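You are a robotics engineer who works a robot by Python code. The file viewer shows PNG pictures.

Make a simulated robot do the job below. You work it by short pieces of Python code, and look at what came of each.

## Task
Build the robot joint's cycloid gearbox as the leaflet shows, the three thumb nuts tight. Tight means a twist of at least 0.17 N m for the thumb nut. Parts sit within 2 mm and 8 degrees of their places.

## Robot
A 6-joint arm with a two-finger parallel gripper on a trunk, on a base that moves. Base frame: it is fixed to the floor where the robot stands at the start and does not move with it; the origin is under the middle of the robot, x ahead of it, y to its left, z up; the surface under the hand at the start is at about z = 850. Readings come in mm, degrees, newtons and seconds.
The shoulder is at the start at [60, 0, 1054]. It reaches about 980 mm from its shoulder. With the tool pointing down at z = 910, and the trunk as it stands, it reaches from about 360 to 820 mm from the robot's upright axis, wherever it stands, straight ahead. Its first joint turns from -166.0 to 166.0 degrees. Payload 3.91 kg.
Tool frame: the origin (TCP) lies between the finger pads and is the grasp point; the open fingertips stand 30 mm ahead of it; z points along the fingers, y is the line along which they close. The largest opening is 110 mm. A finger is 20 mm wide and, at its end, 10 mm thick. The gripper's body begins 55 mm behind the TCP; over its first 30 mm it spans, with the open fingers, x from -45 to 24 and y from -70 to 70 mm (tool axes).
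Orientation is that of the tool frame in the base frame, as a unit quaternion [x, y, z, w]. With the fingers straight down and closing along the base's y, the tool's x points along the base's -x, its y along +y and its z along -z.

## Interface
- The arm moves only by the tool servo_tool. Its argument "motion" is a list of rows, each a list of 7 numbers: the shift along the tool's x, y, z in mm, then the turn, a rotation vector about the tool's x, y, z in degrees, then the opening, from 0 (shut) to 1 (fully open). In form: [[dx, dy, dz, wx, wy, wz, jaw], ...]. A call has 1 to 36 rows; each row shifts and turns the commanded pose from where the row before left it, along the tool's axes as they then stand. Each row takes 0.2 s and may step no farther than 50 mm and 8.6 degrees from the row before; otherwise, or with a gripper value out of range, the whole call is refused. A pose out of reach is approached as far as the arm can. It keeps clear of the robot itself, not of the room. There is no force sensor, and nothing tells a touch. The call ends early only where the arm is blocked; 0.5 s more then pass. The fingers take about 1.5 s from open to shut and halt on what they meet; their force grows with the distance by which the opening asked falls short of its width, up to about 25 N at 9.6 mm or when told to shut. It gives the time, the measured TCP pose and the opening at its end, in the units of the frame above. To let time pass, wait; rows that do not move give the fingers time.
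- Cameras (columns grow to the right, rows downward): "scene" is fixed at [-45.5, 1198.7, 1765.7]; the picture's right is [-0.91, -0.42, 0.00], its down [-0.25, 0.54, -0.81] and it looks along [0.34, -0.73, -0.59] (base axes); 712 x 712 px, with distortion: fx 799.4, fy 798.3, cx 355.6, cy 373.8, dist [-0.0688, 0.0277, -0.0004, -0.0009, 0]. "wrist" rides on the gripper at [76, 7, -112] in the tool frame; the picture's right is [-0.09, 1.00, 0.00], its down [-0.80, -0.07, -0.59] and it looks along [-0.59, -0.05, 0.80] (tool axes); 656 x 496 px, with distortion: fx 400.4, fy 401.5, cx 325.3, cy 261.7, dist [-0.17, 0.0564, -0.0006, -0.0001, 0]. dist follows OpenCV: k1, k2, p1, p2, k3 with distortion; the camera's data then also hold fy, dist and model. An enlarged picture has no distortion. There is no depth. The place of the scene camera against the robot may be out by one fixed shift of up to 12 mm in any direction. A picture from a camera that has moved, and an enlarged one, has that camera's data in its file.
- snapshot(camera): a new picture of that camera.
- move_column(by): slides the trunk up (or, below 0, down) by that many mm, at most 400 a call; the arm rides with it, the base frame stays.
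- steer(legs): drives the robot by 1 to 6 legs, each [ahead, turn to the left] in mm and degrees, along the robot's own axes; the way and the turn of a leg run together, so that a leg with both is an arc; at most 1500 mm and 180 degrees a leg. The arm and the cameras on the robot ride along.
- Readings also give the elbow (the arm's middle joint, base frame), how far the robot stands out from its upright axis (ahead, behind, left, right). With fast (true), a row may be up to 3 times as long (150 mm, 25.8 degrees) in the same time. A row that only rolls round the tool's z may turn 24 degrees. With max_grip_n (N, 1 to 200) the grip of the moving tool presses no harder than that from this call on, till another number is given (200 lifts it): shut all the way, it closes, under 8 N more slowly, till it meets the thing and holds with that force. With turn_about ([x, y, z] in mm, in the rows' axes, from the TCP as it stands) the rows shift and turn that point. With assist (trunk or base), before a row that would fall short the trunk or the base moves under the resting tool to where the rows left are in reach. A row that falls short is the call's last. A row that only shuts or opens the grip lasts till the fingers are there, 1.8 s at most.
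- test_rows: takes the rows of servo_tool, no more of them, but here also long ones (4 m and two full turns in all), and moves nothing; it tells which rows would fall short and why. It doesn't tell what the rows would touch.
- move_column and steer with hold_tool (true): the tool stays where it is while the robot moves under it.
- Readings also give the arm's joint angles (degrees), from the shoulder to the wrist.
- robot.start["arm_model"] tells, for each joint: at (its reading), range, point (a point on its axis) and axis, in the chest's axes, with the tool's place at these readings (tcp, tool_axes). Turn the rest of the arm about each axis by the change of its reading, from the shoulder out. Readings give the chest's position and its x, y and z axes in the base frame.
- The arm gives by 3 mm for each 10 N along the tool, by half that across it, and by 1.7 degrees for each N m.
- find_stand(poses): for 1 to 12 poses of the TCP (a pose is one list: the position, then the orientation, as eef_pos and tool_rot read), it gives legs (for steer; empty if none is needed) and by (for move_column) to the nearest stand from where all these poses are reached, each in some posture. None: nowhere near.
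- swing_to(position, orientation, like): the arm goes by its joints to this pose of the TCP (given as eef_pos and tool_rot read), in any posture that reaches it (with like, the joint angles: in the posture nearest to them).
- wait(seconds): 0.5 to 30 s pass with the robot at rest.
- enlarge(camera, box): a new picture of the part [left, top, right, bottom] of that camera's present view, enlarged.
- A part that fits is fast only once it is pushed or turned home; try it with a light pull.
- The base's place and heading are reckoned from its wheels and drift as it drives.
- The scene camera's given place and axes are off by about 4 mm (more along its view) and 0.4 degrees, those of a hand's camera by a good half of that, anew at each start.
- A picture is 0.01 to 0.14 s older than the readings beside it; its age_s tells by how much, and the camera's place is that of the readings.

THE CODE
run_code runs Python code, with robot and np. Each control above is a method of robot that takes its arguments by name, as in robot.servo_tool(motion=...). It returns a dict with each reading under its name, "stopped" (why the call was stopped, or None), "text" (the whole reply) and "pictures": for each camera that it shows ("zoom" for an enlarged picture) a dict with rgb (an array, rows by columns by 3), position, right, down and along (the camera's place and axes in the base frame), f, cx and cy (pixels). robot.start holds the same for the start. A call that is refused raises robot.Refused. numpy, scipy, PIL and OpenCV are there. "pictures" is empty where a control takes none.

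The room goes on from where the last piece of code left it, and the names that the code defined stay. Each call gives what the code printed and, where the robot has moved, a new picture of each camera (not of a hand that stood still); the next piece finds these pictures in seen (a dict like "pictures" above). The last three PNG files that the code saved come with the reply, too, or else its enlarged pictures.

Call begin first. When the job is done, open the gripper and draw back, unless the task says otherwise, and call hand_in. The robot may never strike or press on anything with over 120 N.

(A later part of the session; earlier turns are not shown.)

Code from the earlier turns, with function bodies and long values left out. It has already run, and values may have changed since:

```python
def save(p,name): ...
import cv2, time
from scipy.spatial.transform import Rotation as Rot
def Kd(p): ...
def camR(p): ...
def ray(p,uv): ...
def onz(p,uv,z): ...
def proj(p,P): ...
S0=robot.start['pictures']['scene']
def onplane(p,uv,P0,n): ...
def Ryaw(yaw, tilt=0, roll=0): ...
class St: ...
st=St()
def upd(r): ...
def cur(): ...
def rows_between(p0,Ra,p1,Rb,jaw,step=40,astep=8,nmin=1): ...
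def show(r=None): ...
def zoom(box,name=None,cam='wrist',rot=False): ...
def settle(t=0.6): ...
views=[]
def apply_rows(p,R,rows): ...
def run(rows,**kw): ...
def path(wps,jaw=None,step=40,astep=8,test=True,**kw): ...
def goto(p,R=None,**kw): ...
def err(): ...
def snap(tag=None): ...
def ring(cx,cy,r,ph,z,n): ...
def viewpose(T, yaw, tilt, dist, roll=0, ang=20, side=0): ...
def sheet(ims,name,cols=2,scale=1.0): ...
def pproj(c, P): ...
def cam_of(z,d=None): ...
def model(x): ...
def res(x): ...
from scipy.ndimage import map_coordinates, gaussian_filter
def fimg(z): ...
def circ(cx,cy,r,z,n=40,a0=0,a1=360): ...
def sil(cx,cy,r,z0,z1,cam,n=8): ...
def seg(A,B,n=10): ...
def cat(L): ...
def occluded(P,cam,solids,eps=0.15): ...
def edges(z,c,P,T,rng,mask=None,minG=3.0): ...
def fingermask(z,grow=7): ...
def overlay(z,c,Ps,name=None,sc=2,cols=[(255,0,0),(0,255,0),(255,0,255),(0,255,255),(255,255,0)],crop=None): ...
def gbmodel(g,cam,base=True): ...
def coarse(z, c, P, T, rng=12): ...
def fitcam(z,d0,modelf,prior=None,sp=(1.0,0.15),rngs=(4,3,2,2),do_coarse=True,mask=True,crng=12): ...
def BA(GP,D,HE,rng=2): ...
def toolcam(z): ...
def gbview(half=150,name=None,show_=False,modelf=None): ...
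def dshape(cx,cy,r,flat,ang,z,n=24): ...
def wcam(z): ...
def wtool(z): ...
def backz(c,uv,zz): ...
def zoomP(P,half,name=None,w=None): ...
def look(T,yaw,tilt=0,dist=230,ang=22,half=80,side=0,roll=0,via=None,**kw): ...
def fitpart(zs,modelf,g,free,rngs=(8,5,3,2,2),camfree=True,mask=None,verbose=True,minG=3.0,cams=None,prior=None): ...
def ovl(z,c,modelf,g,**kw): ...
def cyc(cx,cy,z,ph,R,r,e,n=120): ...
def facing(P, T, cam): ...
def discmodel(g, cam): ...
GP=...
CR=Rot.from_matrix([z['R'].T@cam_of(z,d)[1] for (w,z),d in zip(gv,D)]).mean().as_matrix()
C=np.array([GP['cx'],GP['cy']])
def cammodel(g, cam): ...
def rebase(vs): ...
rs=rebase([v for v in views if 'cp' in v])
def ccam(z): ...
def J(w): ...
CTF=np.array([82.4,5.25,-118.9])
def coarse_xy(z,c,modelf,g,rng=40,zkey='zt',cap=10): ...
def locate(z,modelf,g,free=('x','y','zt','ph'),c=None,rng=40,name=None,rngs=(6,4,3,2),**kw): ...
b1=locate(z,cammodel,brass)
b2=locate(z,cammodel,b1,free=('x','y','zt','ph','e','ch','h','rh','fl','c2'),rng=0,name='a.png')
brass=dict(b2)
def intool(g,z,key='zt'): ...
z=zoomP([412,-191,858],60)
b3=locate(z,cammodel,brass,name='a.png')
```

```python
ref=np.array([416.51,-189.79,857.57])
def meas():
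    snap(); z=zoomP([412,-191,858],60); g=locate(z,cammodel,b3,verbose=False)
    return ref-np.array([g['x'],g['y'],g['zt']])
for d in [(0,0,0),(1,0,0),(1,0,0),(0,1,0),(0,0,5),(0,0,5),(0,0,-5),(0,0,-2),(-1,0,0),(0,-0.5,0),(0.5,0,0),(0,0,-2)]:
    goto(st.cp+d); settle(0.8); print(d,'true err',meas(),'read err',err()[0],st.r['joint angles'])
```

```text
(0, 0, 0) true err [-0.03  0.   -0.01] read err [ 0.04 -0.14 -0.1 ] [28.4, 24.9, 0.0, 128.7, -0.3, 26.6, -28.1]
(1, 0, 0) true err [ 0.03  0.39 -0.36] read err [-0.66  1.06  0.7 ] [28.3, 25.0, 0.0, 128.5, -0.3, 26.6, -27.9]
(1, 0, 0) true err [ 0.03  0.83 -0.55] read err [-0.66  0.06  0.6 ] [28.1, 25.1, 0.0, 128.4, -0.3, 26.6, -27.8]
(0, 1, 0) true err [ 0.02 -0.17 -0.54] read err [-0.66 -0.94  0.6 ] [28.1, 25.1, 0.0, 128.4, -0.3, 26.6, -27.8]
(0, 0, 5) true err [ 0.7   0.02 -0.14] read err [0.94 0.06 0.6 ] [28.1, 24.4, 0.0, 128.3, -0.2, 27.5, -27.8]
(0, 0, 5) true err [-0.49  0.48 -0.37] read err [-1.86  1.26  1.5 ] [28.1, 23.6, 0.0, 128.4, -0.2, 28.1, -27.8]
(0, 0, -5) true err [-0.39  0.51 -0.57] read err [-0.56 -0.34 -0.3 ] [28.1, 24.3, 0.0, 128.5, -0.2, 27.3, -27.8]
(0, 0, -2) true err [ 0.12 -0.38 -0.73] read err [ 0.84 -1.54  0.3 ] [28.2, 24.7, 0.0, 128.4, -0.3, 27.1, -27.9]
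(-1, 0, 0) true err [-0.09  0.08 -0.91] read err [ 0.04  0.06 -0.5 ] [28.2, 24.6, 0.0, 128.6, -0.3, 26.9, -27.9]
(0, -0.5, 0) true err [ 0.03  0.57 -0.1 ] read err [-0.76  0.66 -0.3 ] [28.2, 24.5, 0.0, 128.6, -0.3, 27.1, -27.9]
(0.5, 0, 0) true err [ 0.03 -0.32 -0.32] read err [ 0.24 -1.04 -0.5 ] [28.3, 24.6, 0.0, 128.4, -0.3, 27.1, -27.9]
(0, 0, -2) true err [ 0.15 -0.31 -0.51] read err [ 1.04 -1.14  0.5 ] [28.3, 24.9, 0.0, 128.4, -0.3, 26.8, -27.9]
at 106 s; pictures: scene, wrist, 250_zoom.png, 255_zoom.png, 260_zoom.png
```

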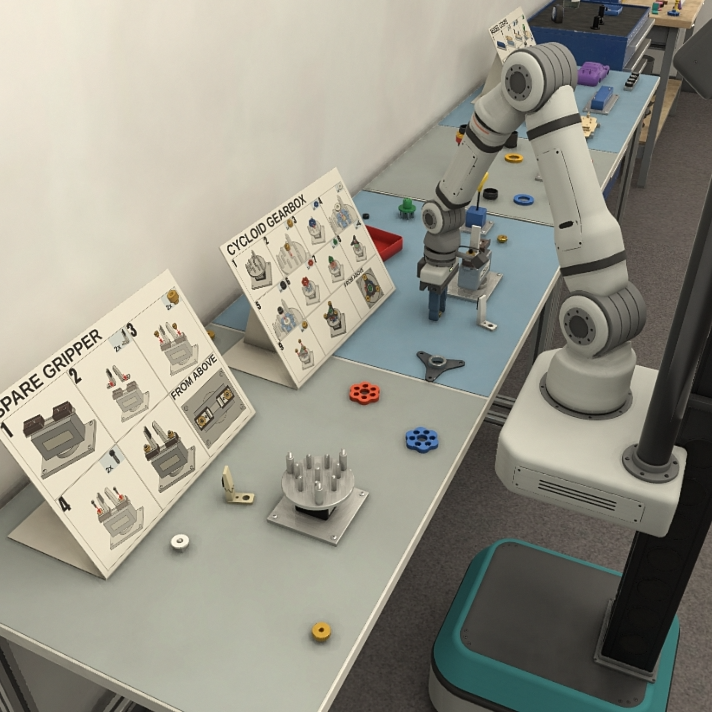

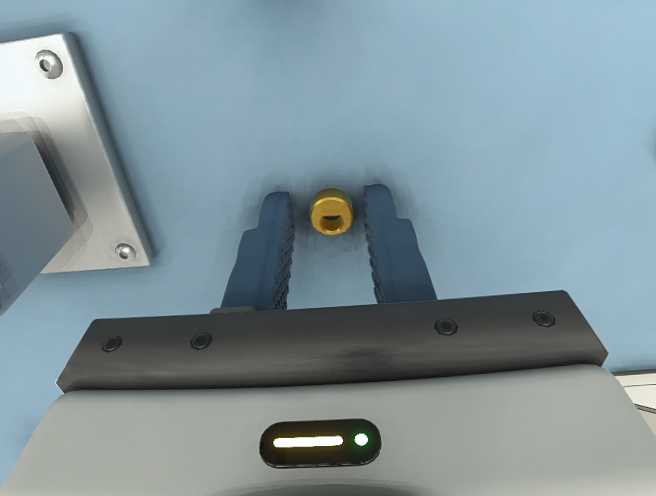

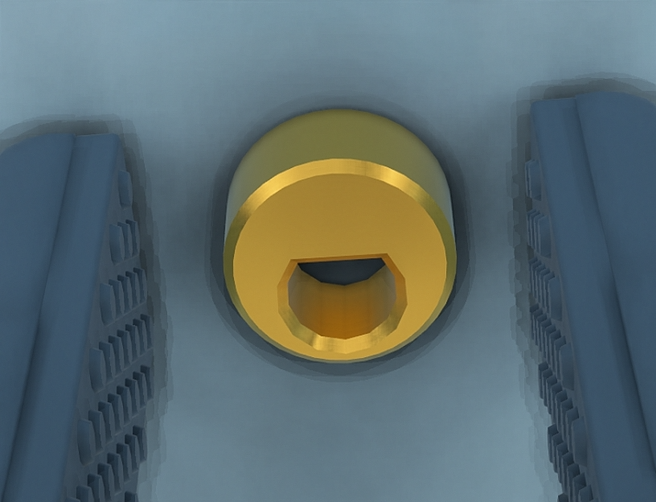

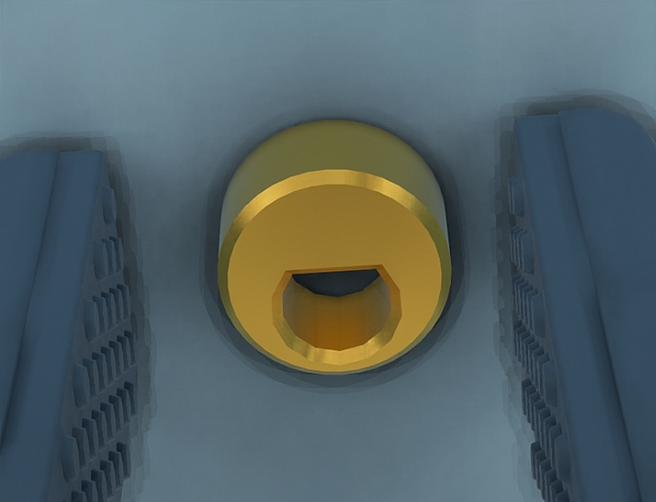

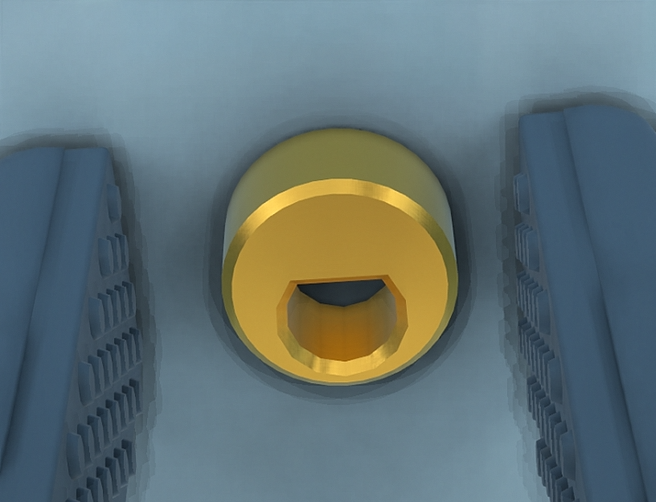

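```python
def grip(w,**kw):
    st.jaw=J(w); r=run([[0,0,0,0,0,0,st.jaw]],**kw); return r
goto(st.cp+[0,0.8,-0.5]); settle(0.6); print(meas())
grip(0); settle(0.6); show()
snap(); z=zoomP([412,-191,858],60); b4=locate(z,cammodel,b3); print(intool(b4,z))
goto(st.cp+[0,0,30],step=15); settle(0.6); show()
snap(); z=zoomP(st.cp+[0,0,-23],60); g=dict(b4); g['zt']+=30; b5=locate(z,cammodel,g,name='a.png'); print(intool(b5,z))
```

```text
[ 0.7   0.21 -0.21]
t 108.4 pos [ 413.3 -189.4  881. ] yaw -0.11 z [-0.004, 0.0, -1.0] w 17.0 J [28.0, 25.0, 0.0, 128.4, -0.3, 26.7, -27.7] stopped None
{'x': 415.68, 'y': -189.92, 'zt': 858.05, 'ph': 179.44} res [0.18] [195] ds 
[-1.92 -0.46 22.95]
t 109.9 pos [ 413.6 -188.8  911.3] yaw -0.11 z [-0.004, 0.0, -1.0] w 17.0 J [28.1, 21.0, 0.0, 128.0, -0.2, 31.2, -27.8] stopped None
{'x': 415.66, 'y': -189.91, 'zt': 888.07, 'ph': 179.52} res [0.17] [191] ds 
[-1.9  -0.45 22.93]
at 110 s; pictures: scene, wrist, a.png
```

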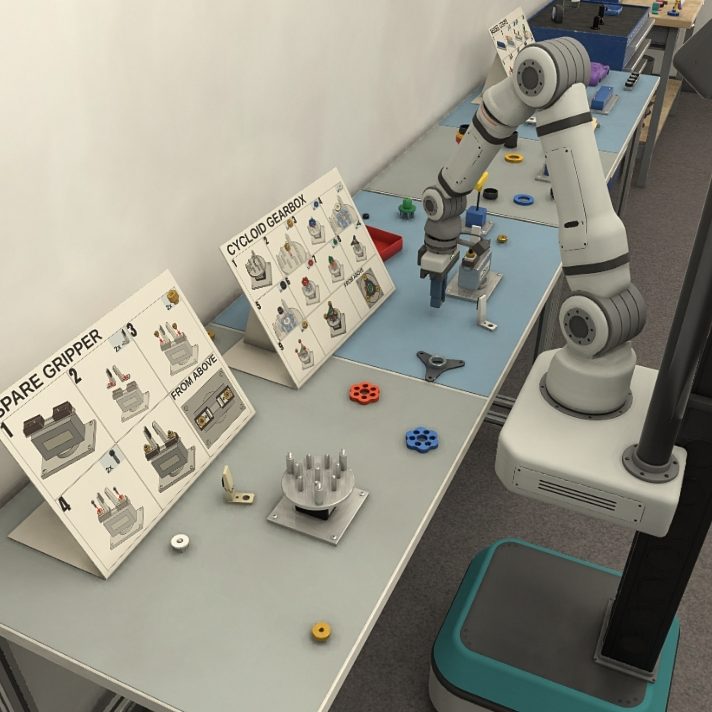

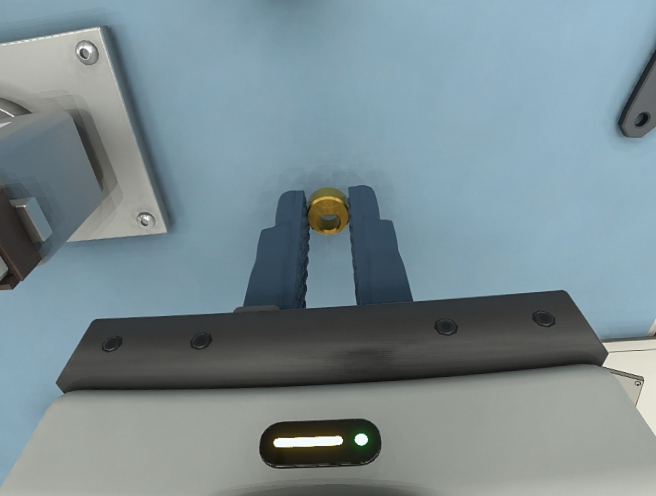

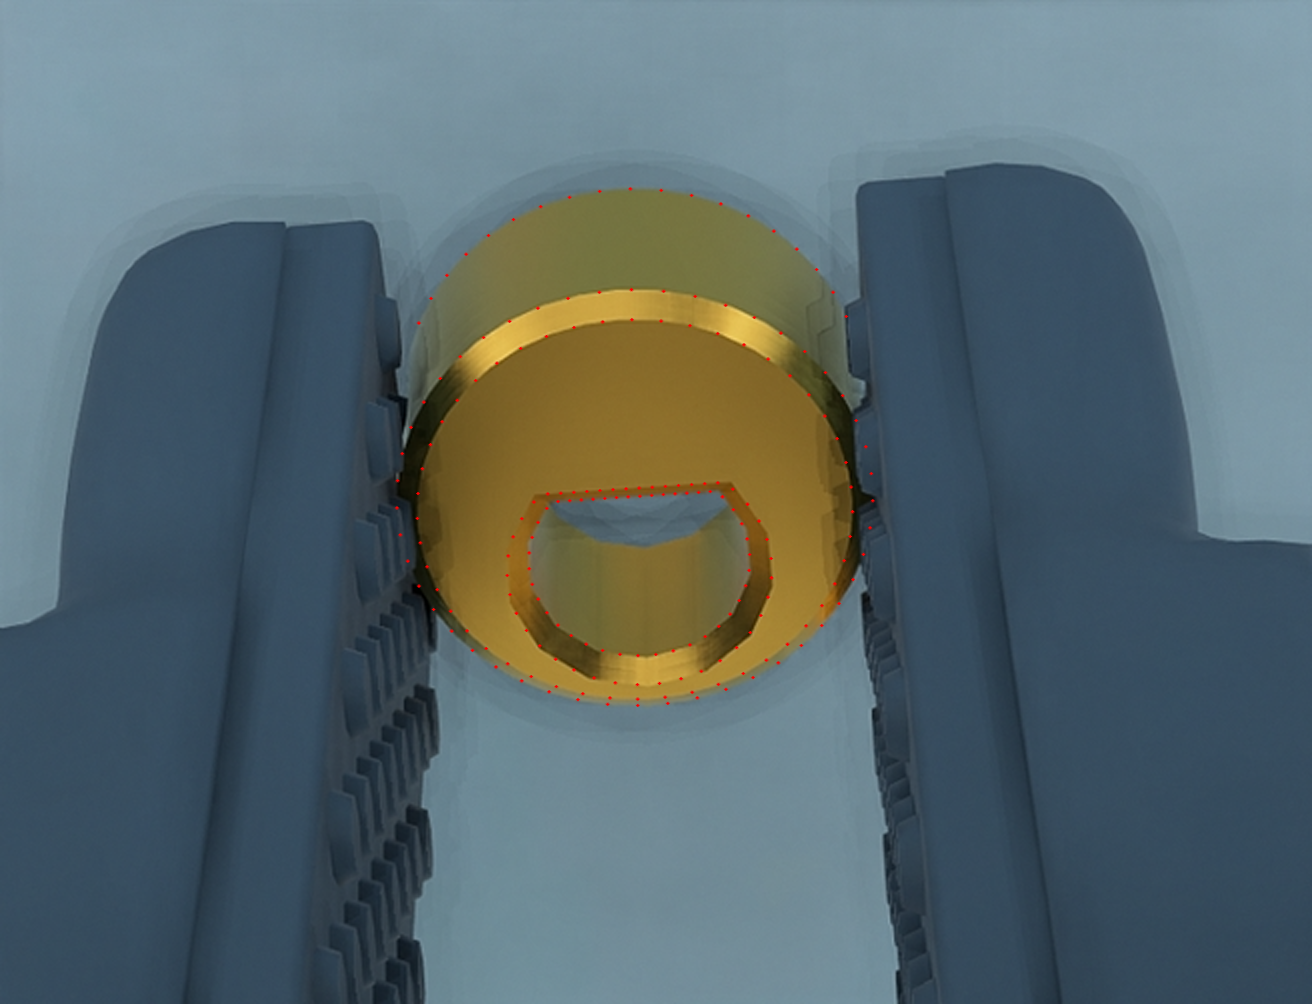

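```python
def toolmask(z,width,cyls=(),grow=4):
    H,W=z['rgb'].shape[:2]; m=np.zeros((H,W),np.uint8); c=(CTF,CR,z['f'],z['cx'],z['cy'])
    def hull(P): cv2.fillConvexPoly(m,cv2.convexHull(np.clip(pproj(c,P),-1e4,1e4).astype(np.int32)),1)
    def box(x,y,zz): hull(np.array([[a,b,d] for a in x for b in y for d in zz],float))
    for s in (-1,1):
        box((-10.5,10.5),(s*(width/2-0.5),s*(width/2+10.5)),(-55,30.5))
        box((-11.5,11.5),(s*(width/2-0.5),s*(width/2+17)),(-55,11))
    box((-45,25),(-75,75),(-80,-36))
    for (x,y,r,z0,z1) in cyls: hull(np.vstack([circ(x,y,r,z0,24)[0],circ(x,y,r,z1,24)[0]]))
    return cv2.dilate(m,np.ones((2*grow+1,2*grow+1),np.uint8))>0
st.cyls=[]; st.stack=[]   # held cylinders (tool frame), mounted solids (base frame)
def gbm(cam):
    P,T,sol=gbmodel(GP,cam); return P,T,sol+st.stack
def set_cam(z,c):
    # express camera c as a correction d of the given camera
    c0=cam_of(z); return np.r_[c0[1].T@(c[0]-c0[0]),np.degrees(Rot.from_matrix(c0[1].T@c[1]).as_rotvec())]
def gbpose(half=170,name=None,verbose=True):
    w=snap('gb'); z=zoomP([C[0],C[1],925],half)
    m=toolmask(z,st.r['width'],st.cyls); d0=set_cam(z,wcam(z))
    d,e,n=fitcam(z,d0,gbm,mask=m,sp=(1.5,0.12),crng=8)
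    w['d']=d; z['d']=d; c=cam_of(z,d); R=c[1]@CR.T; p=c[0]-R@CTF
    if verbose: print('pnp res %.2f n %d'%(e,n),'tool',p,'tool-cmd',p-st.cp,'rot-cmd',np.degrees(Rot.from_matrix(R@st.cR.T).as_rotvec()))
    if name:
        P,T,sol=gbm(c[0]); P=P[~occluded(P,c[0],sol)]; uv=pproj(c,P); H,W=m.shape
        ok=~m[np.clip(uv[:,1].astype(int),0,H-1),np.clip(uv[:,0].astype(int),0,W-1)]
        overlay(z,c,P[ok],name)
    st.tp,st.tR=p,R
    return z,c
held=intool(b5,z); st.cyls=[(held[0]+2.5,held[1],9.5,22,33.5)]
Rp=Ryaw(90.56); tgt=np.array([C[0],C[1],0])-Rp@held
path([([414,-170,1030],Ryaw(0)),([440,100,1030],Ryaw(40)),([tgt[0],tgt[1],1030],Rp)]); goto([tgt[0],tgt[1],985],step=20); settle(1.0)
z,c=gbpose(name='a.png')
```

```text
pnp res 0.19 n 306 tool [385.43 420.63 985.05] tool-cmd [ 1.89 -0.69  0.05] rot-cmd [-0.37  0.09  0.13]
at 116 s; pictures: scene, wrist, a.png
```

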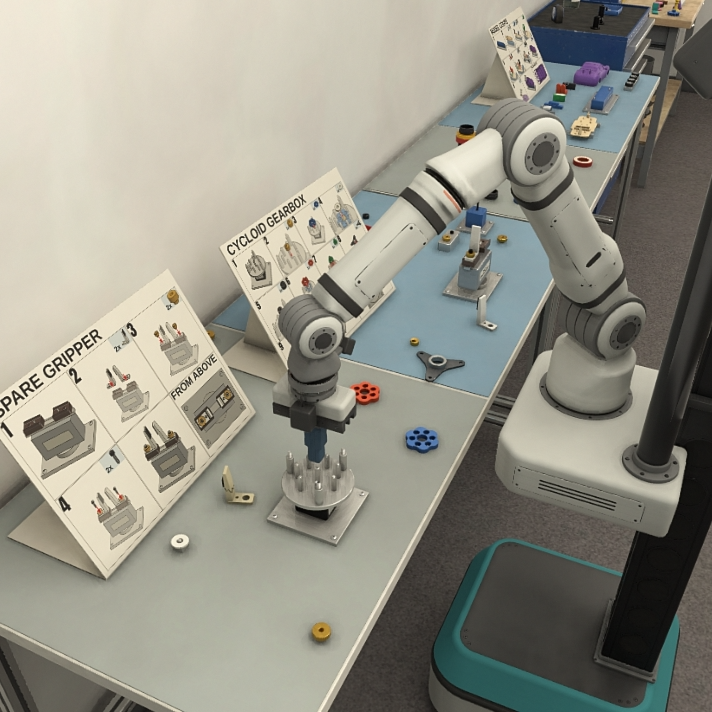

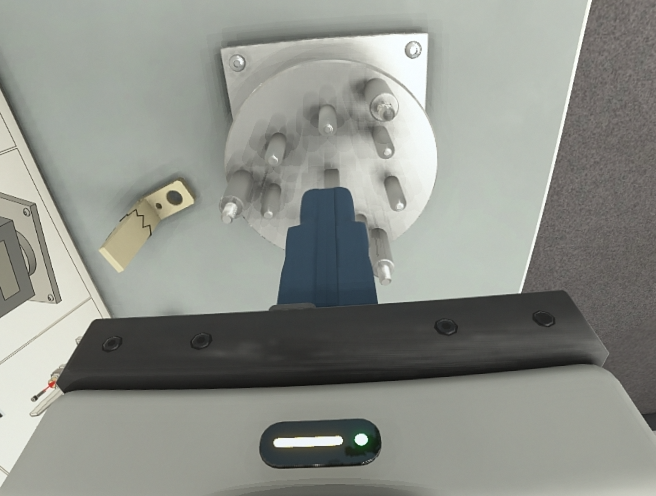

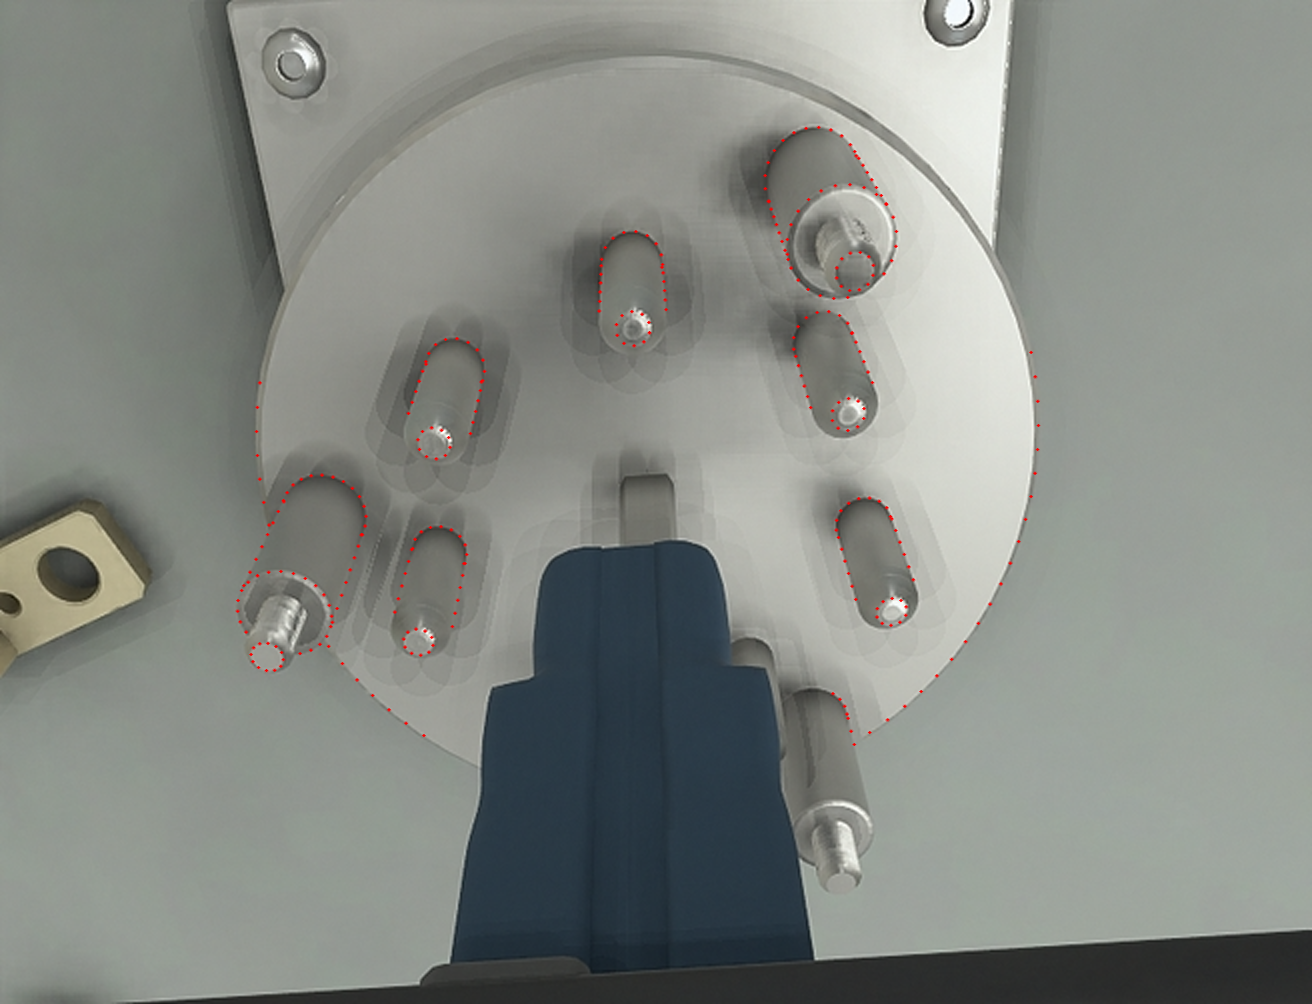

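```python
show(); st.cyls=[]
z=zoom([385,300,485,400],'a.png',cam='scene')
print(onz(S0,(414.5,341),855))
```

```text
t 116.3 pos [385.3 422.  985.3] yaw 90.65 z [0.0, -0.006, -1.0] w 0.0 J [-52.4, 27.8, 0.0, 100.6, -0.2, 51.9, -38.1] stopped None
[417.87 -84.64 855.  ]
at 116 s; pictures: a.png
```

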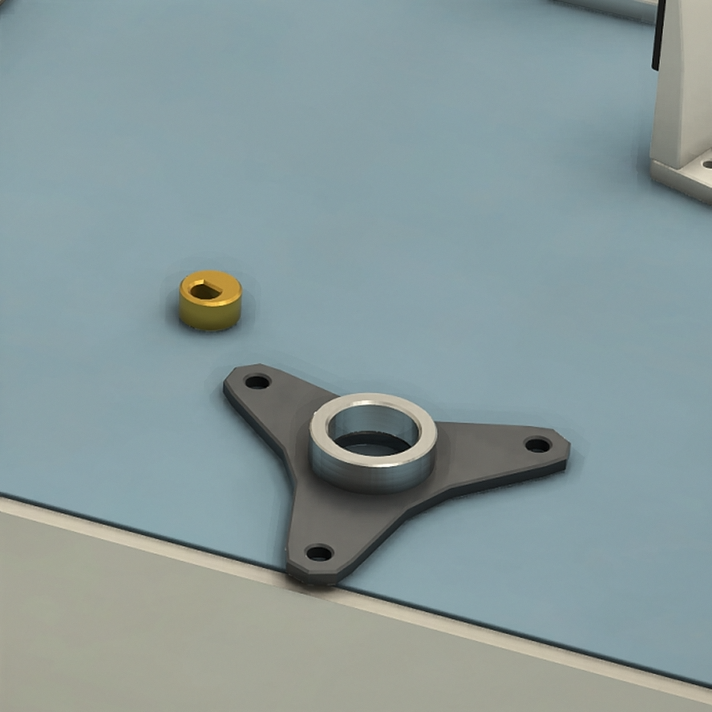

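```python
path([([385,421,1030],st.cR),([440,100,1030],Ryaw(40)),([421,-76,1000],Ryaw(0))],jaw=J(40)); goto([421,-76,915],step=25); settle(0.8)
snap(); z=zoomP([421,-76,858],70,'a.png')
```

```text
at 122 s; pictures: scene, wrist, a.png
```

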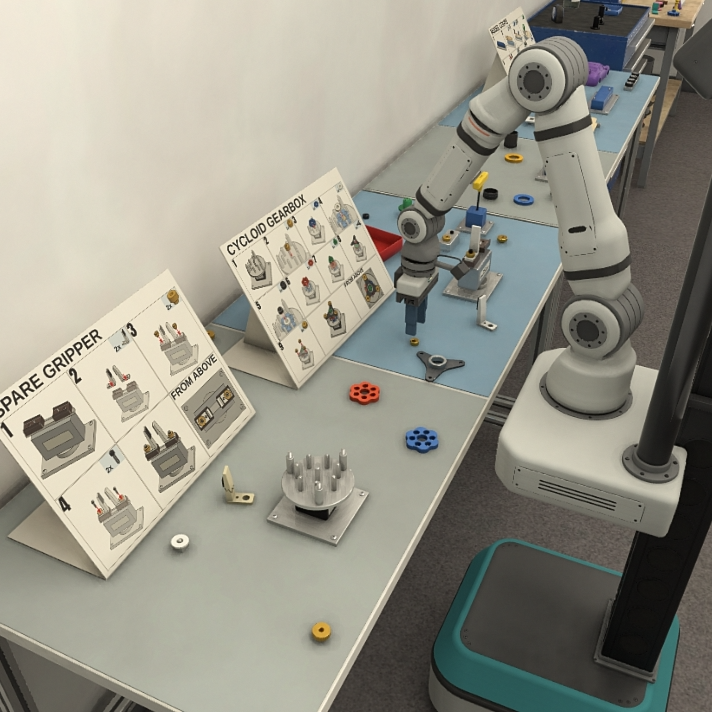

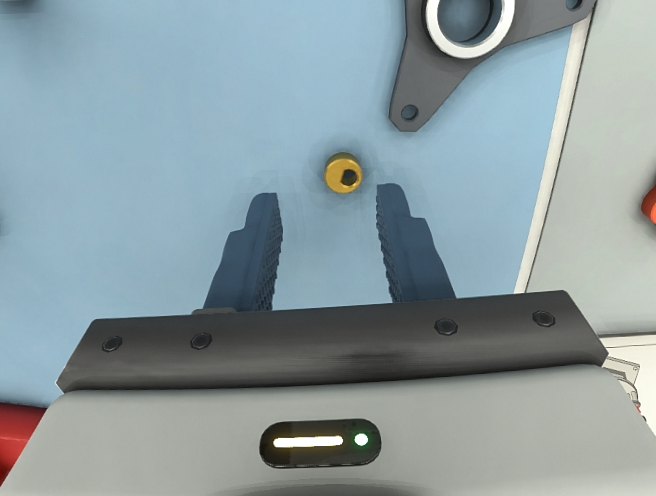

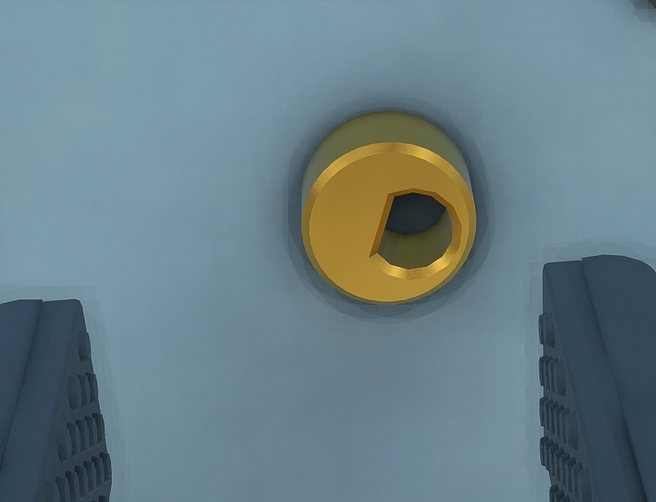

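```python
c=ccam(z); p=backz(c,(418,234),858); g=dict(brass); g.update(x=p[0],y=p[1],zt=858,ph=250)
b1=locate(z,cammodel,g,rng=10,rngs=(10,6,4,3,2)); b2=locate(z,cammodel,b1,free=('x','y','zt','ph','e','ch','h','rh','fl','c2'),rng=0,name='a.png')
w=views[-1]; c=ccam(w); ww=dict(w); ww['position']=c[0]; ww['right'],ww['down'],ww['along']=c[1].T
print(onz(ww,[(388,118),(402,131),(420,129)],852))
```

```text
{'x': 419.42, 'y': -66.5, 'zt': 858.52, 'ph': 250.63} res [0.13] [190] ds 
{'x': 419.45, 'y': -66.51, 'zt': 858.45, 'ph': 250.71, 'e': 2.5, 'ch': 0.81, 'h': 9.34, 'rh': 4.22, 'fl': 2.84, 'c2': 0.81} res [0.09] [190] ds 
[[393.65 -46.69 852.  ]
 [400.19 -40.19 852.  ]
 [399.73 -31.77 852.  ]]
at 122 s; pictures: a.png
```

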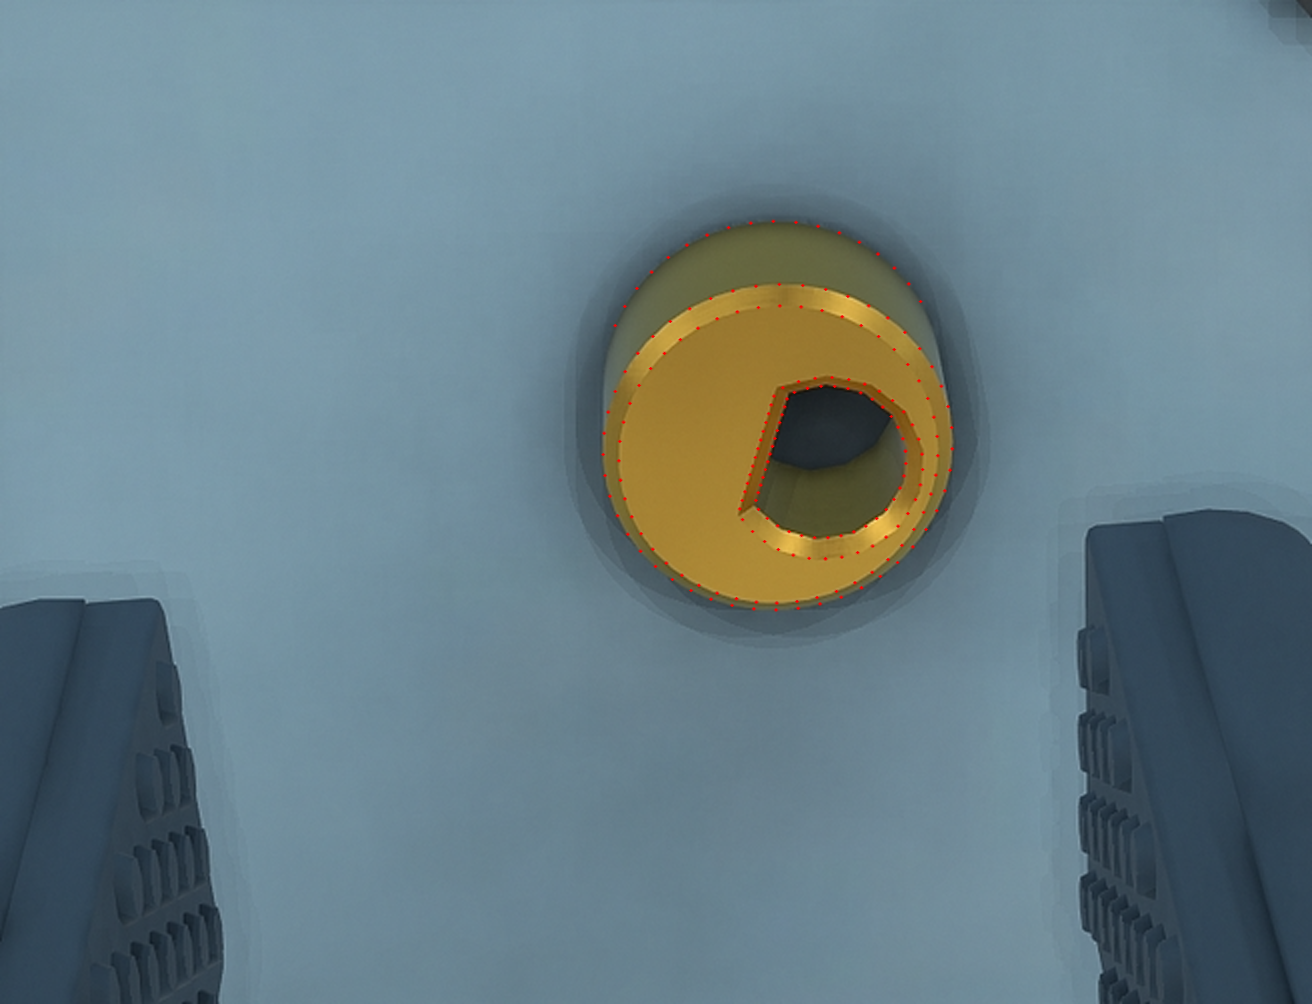

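```python
CTF=np.array([82.4,5.6,-118.9])
def body(g):
    a=np.radians(g['ph']); return np.array([g['x']+g.get('ecc',0)*np.cos(a),g['y']+g.get('ecc',0)*np.sin(a),g['zt']])
def approach(modelf,g,depth,half=60,tol=0.45,n=3,free=('x','y','zt','ph'),name=None,step=8,off=(0,0),**kw):
    # bring the part's top centre to (off, depth) in the tool frame
    for i in range(n):
        goto(body(g)-st.cR@np.array([off[0],off[1],depth]),step=step); settle(0.7)
        snap(); z=zoomP(body(g),half); g=locate(z,modelf,g,free=free,rng=30,name=name,**kw)
        e=st.cR.T@(body(g)-st.cp)-[off[0],off[1],depth]; print(' off by',e)
        if np.abs(e[:2]).max()<tol and abs(e[2])<0.7: break
    return g,z
def heldfit(modelf,g0,half=60,name=None,free=('x','y','zt','ph'),rng=20,verbose=False,**kw):
    # g0 as found at pose (p0,R0): move it along with the tool, then fit
    p0,R0_=g0['pose']; g=dict(g0); t=R0_.T@(np.array([g['x'],g['y'],g['zt']])-p0)
    q=st.cp+st.cR@t; g['x'],g['y'],g['zt']=q; g['ph']=g['ph']+np.degrees(Rot.from_matrix(st.cR@R0_.T).as_rotvec()[2])
    ph0=g['ph']; snap(); z=zoomP(body(g),half); g=locate(z,modelf,g,free=free,rng=rng,name=name,verbose=verbose,**kw); g['pose']=(st.cp.copy(),st.cR.copy())
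    print('held: in tool',intool(g,z),'moved',intool(g,z)-t,'turned %.2f'%(g['ph']-ph0),'w',st.r['width'])
    return g
b2['ecc']=2.5; b2['h']=9.2
goto([418.6,-68.9,895],jaw=J(30),step=10)
g,z=approach(cammodel,b2,21.5)
grip(0); settle(0.6); g['pose']=(st.cp.copy(),st.cR.copy()); g=heldfit(cammodel,g)
goto(st.cp+[0,0,15],step=5); settle(2); g=heldfit(cammodel,g)
settle(3); g=heldfit(cammodel,g)
goto(st.cp+[0,20,15],step=10); settle(0.6); g=heldfit(cammodel,g,name='a.png')
```

```text
{'x': 420.36, 'y': -66.91, 'zt': 858.13, 'ph': 250.74} res [0.11] [196] ds 
 off by [-0.91 -0.41  0.31]
{'x': 420.01, 'y': -66.88, 'zt': 857.83, 'ph': 250.72} res [0.11] [198] ds 
 off by [0.35 0.03 0.3 ]
held: in tool [-0.52  2.1  22.13] moved [-0.05 -0.29  0.32] turned 0.10 w 16.6
held: in tool [-0.52  2.11 22.13] moved [0.   0.01 0.01] turned 0.01 w 16.6
held: in tool [-0.53  2.11 22.15] moved [-0.01  0.    0.01] turned 0.02 w 16.6
held: in tool [-0.51  2.1  22.12] moved [ 0.02 -0.01 -0.03] turned 0.08 w 16.6
at 135 s; pictures: scene, wrist, a.png
```

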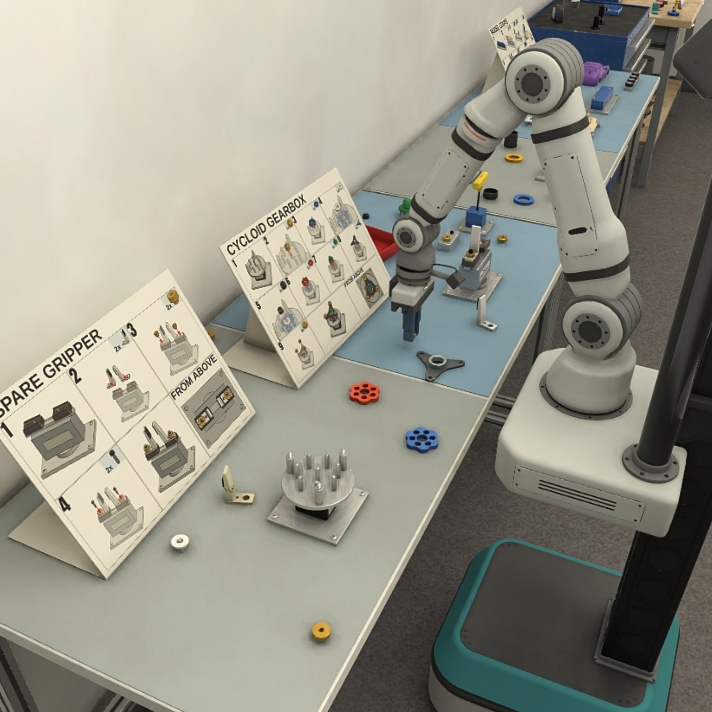

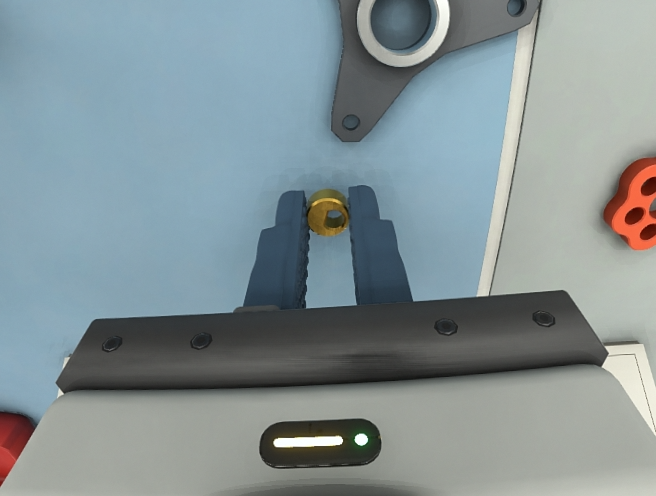

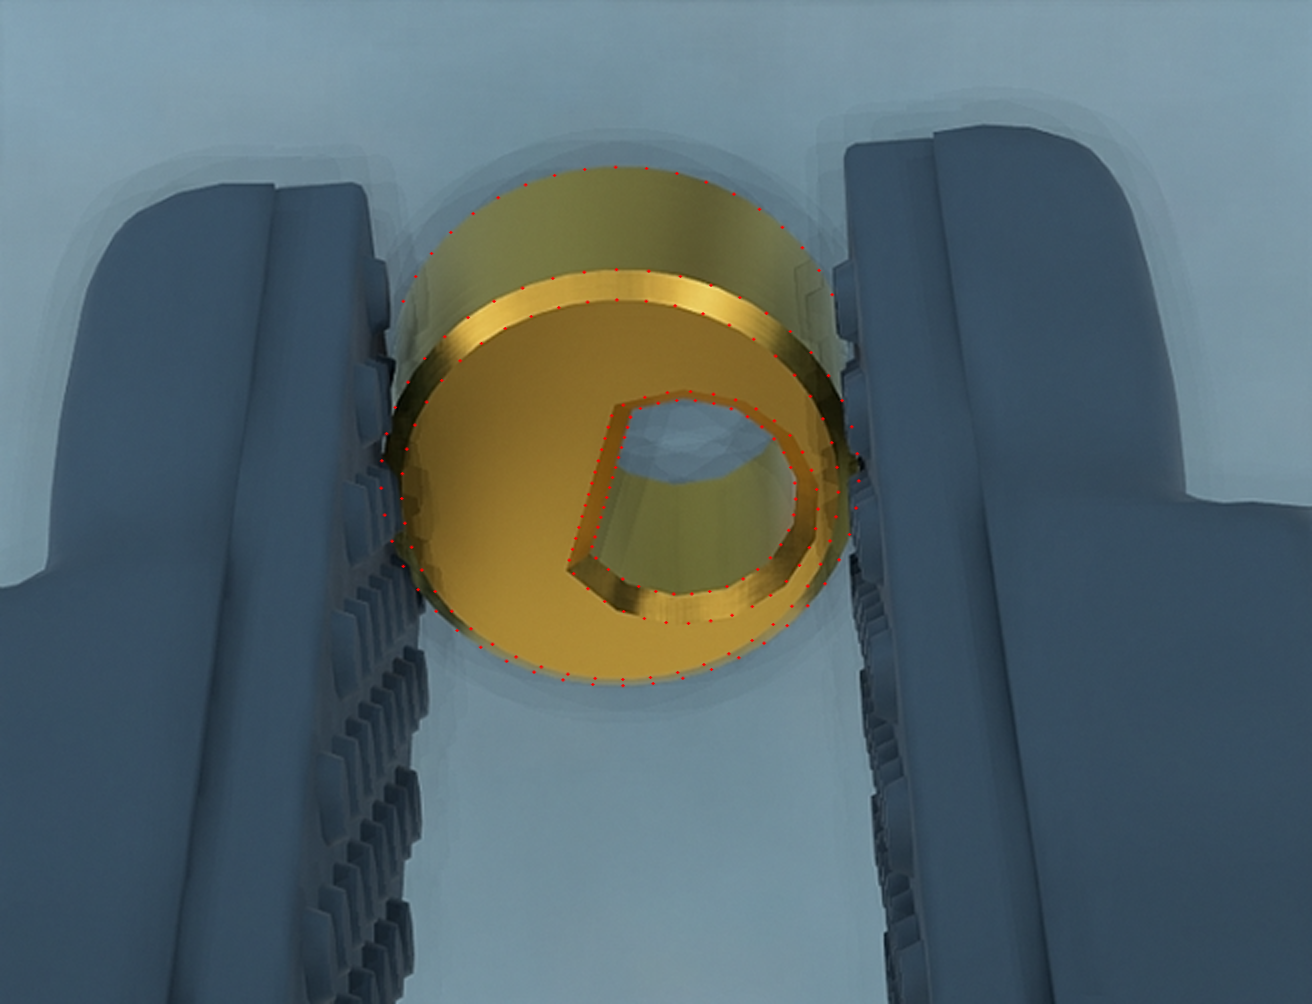

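```python
yawp=270.06-g['ph']; print(yawp)
goto([420,60,915],Ryaw(10),step=15); settle(0.5); g=heldfit(cammodel,g)
assert st.r['width']>15
goto([400,270,915],Ryaw(yawp),step=18); settle(0.5); g=heldfit(cammodel,g)
assert st.r['width']>15
goto([400,280,1000],step=15); settle(0.5); g=heldfit(cammodel,g)
assert st.r['width']>15
held=st.cR.T@(np.array([g['x'],g['y'],g['zt']])-st.cp); tgt=np.array([C[0],C[1],0])-st.cR@held
goto([tgt[0],tgt[1],1000],step=15); goto([tgt[0],tgt[1],978],step=8); settle(0.8); g=heldfit(cammodel,g)
st.cyls=[(0.3,-0.2,9.5,21.5,32.5)]
z,c=gbpose(name='a.png')
```

```text
19.12487483117667
held: in tool [-0.49  2.11 22.08] moved [ 0.02  0.01 -0.04] turned -0.03 w 16.6
held: in tool [-0.55  2.11 22.16] moved [-0.05 -0.    0.08] turned -0.02 w 16.6
held: in tool [-0.54  2.1  22.14] moved [ 0.   -0.01 -0.02] turned 0.02 w 16.6
held: in tool [-0.55  2.11 22.15] moved [-0.    0.01  0.02] turned 0.10 w 16.6
pnp res 0.18 n 265 tool [383.8  421.1  978.74] tool-cmd [-0.36  0.04  0.74] rot-cmd [-0.27 -0.03  0.12]
at 147 s; pictures: scene, wrist, a.png
```

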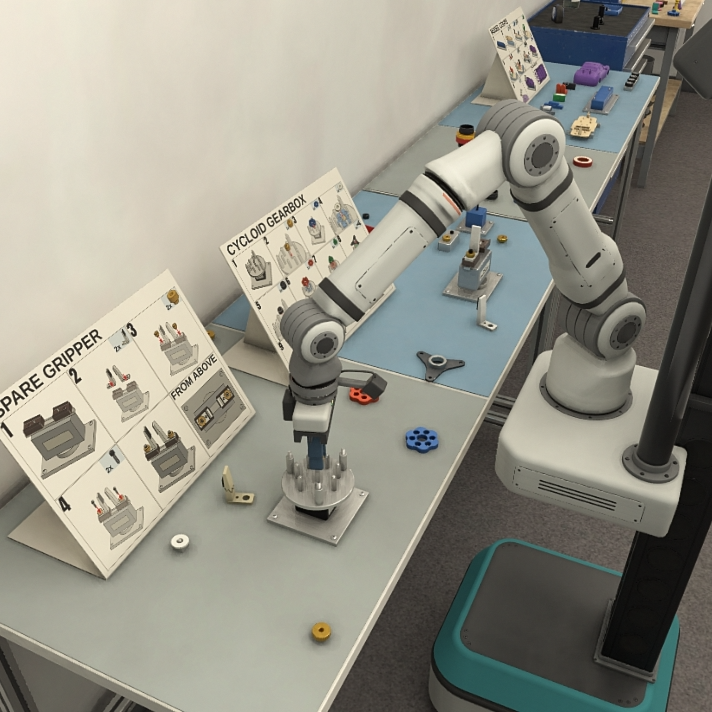

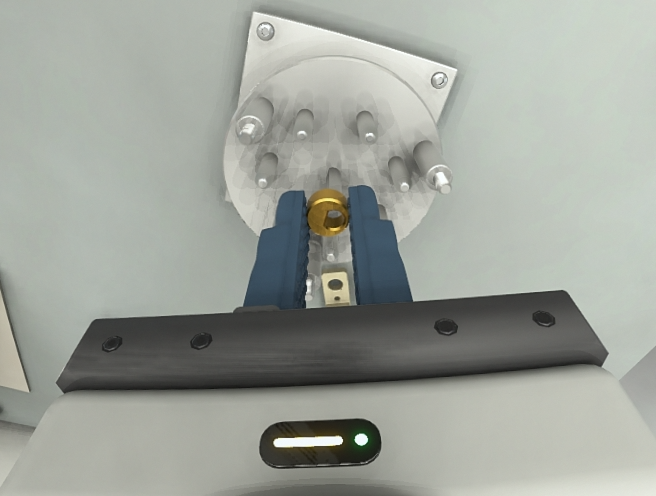

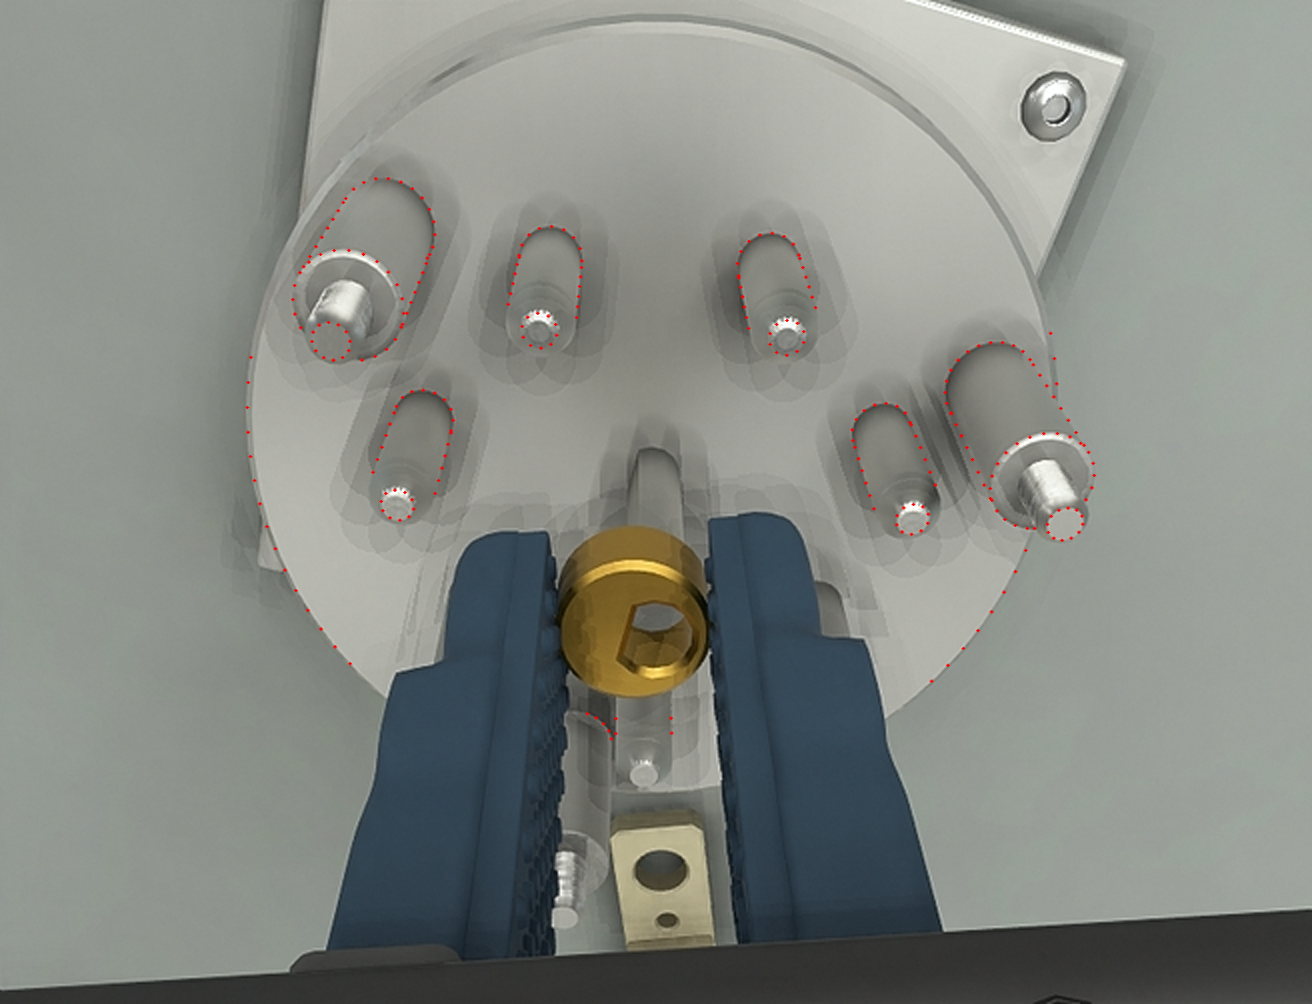

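```python
def truept(pt): return st.tp+st.tR@pt
def lower(pt,xy,zs,gain=1.0,tol=0.35,step=2.5,fix=True,tries=3,after=None):
    for zt in zs:
        for k in range(tries):
            e=np.array([xy[0],xy[1],zt])-truept(pt)
            if k>0 and np.hypot(*e[:2])<tol: break
            if k>0: e[2]=0 if abs(e[2])<0.7 else e[2]
            goto(st.cp+e*[gain,gain,1],step=step); settle(0.6); z,c=gbpose(verbose=False)
            print('z aim',zt,'at',truept(pt)-[xy[0],xy[1],0],'tool-cmd',st.tp-st.cp)
            if not fix: break
        if after: after()
    return z,c
pt=held+[0,0,10]
z,c=lower(pt,C,[942,940])
g=heldfit(cammodel,g,name='a.png')
```

```text
z aim 942 at [ -0.83  -0.77 941.3 ] tool-cmd [-1.19 -0.76  0.04]
z aim 942 at [  0.16  -0.26 942.01] tool-cmd [-1.02 -1.    0.04]
z aim 940 at [  0.95  -0.38 939.75] tool-cmd [-0.08 -1.39 -0.21]
z aim 940 at [  0.97  -0.39 939.74] tool-cmd [ 0.88 -1.77 -0.22]
z aim 940 at [ -0.68   1.08 939.44] tool-cmd [ 0.21 -0.71 -0.52]
held: in tool [-0.48  2.12 22.01] moved [ 0.07  0.01 -0.15] turned 0.01 w 16.6
at 152 s; pictures: scene, wrist, a.png
```

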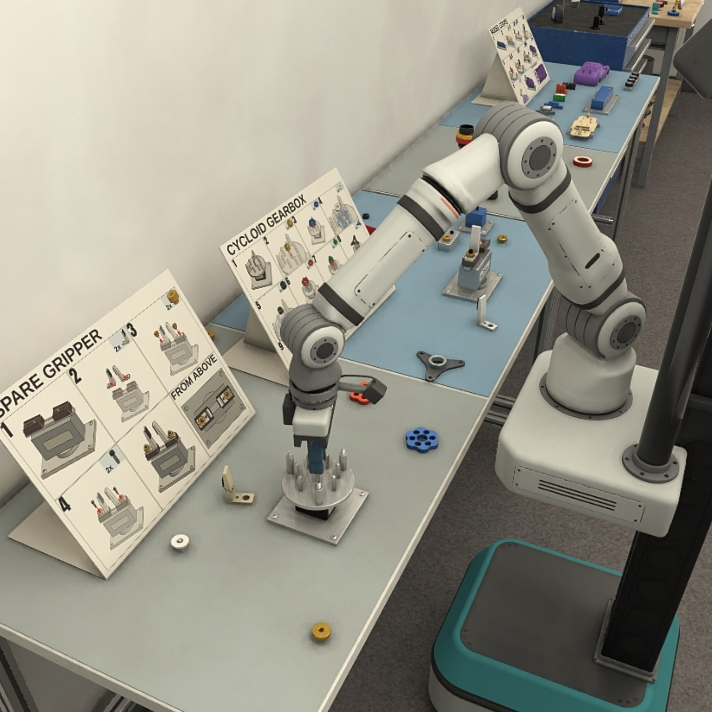

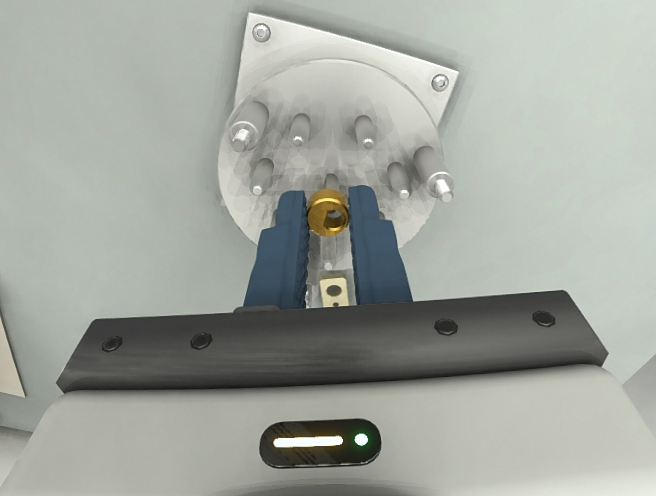

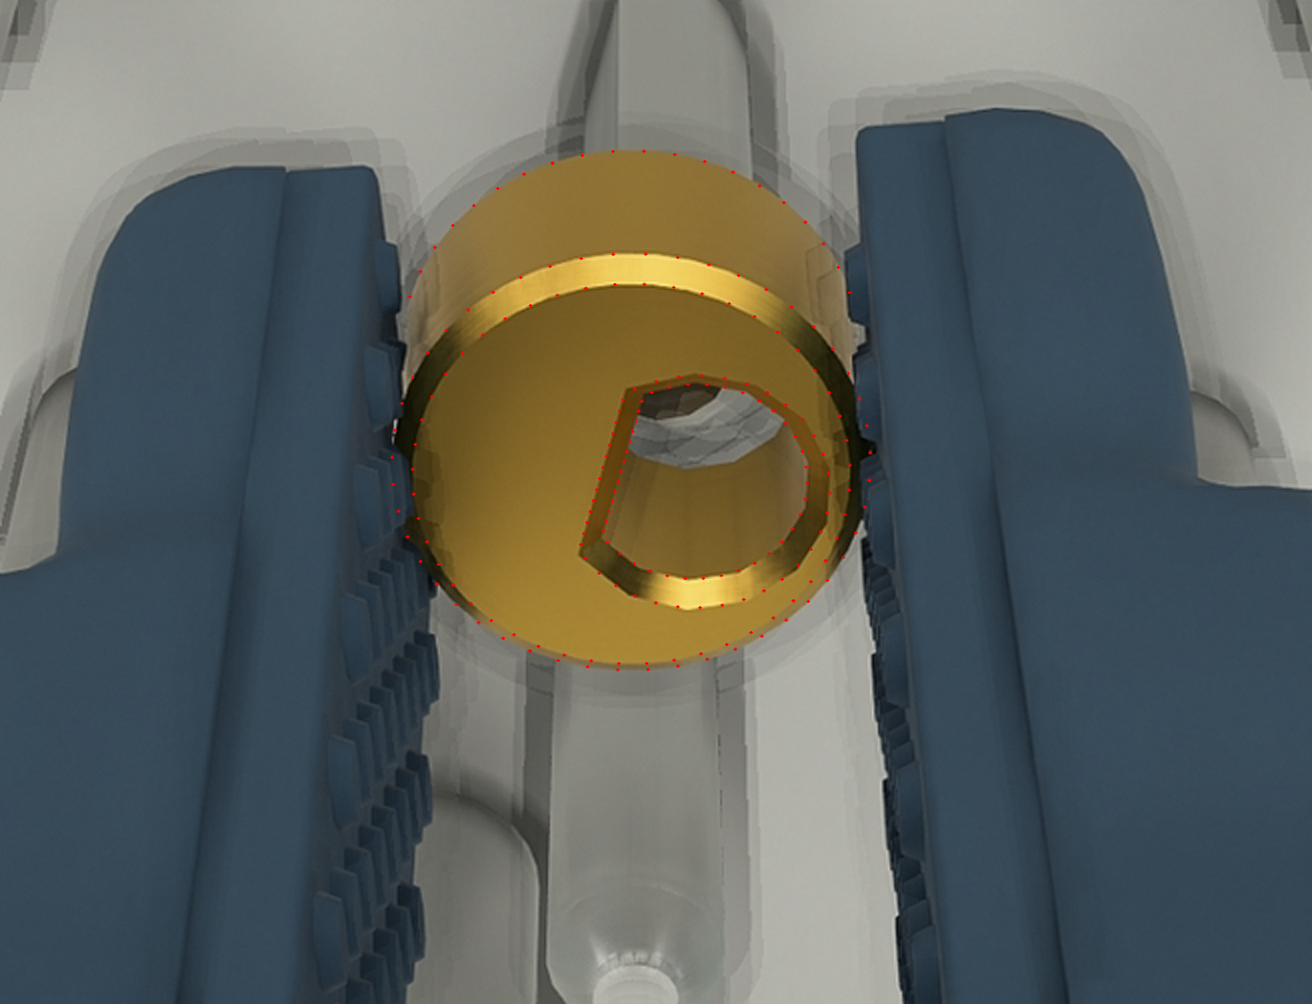

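```python
if np.hypot(*(truept(pt)[:2]-C))<0.5:
    for dz in (2,2,2):
        goto(st.cp+[0,0,-dz],step=1); settle(0.5); z,c=gbpose(verbose=False); print(truept(pt)-[C[0],C[1],0],'tool-cmd',st.tp-st.cp); g=heldfit(cammodel,g,name='a.png')
        if (st.tp-st.cp)[2]>2.5: break
```

```text
at 152 s; pictures: none, as the robot has not moved
```

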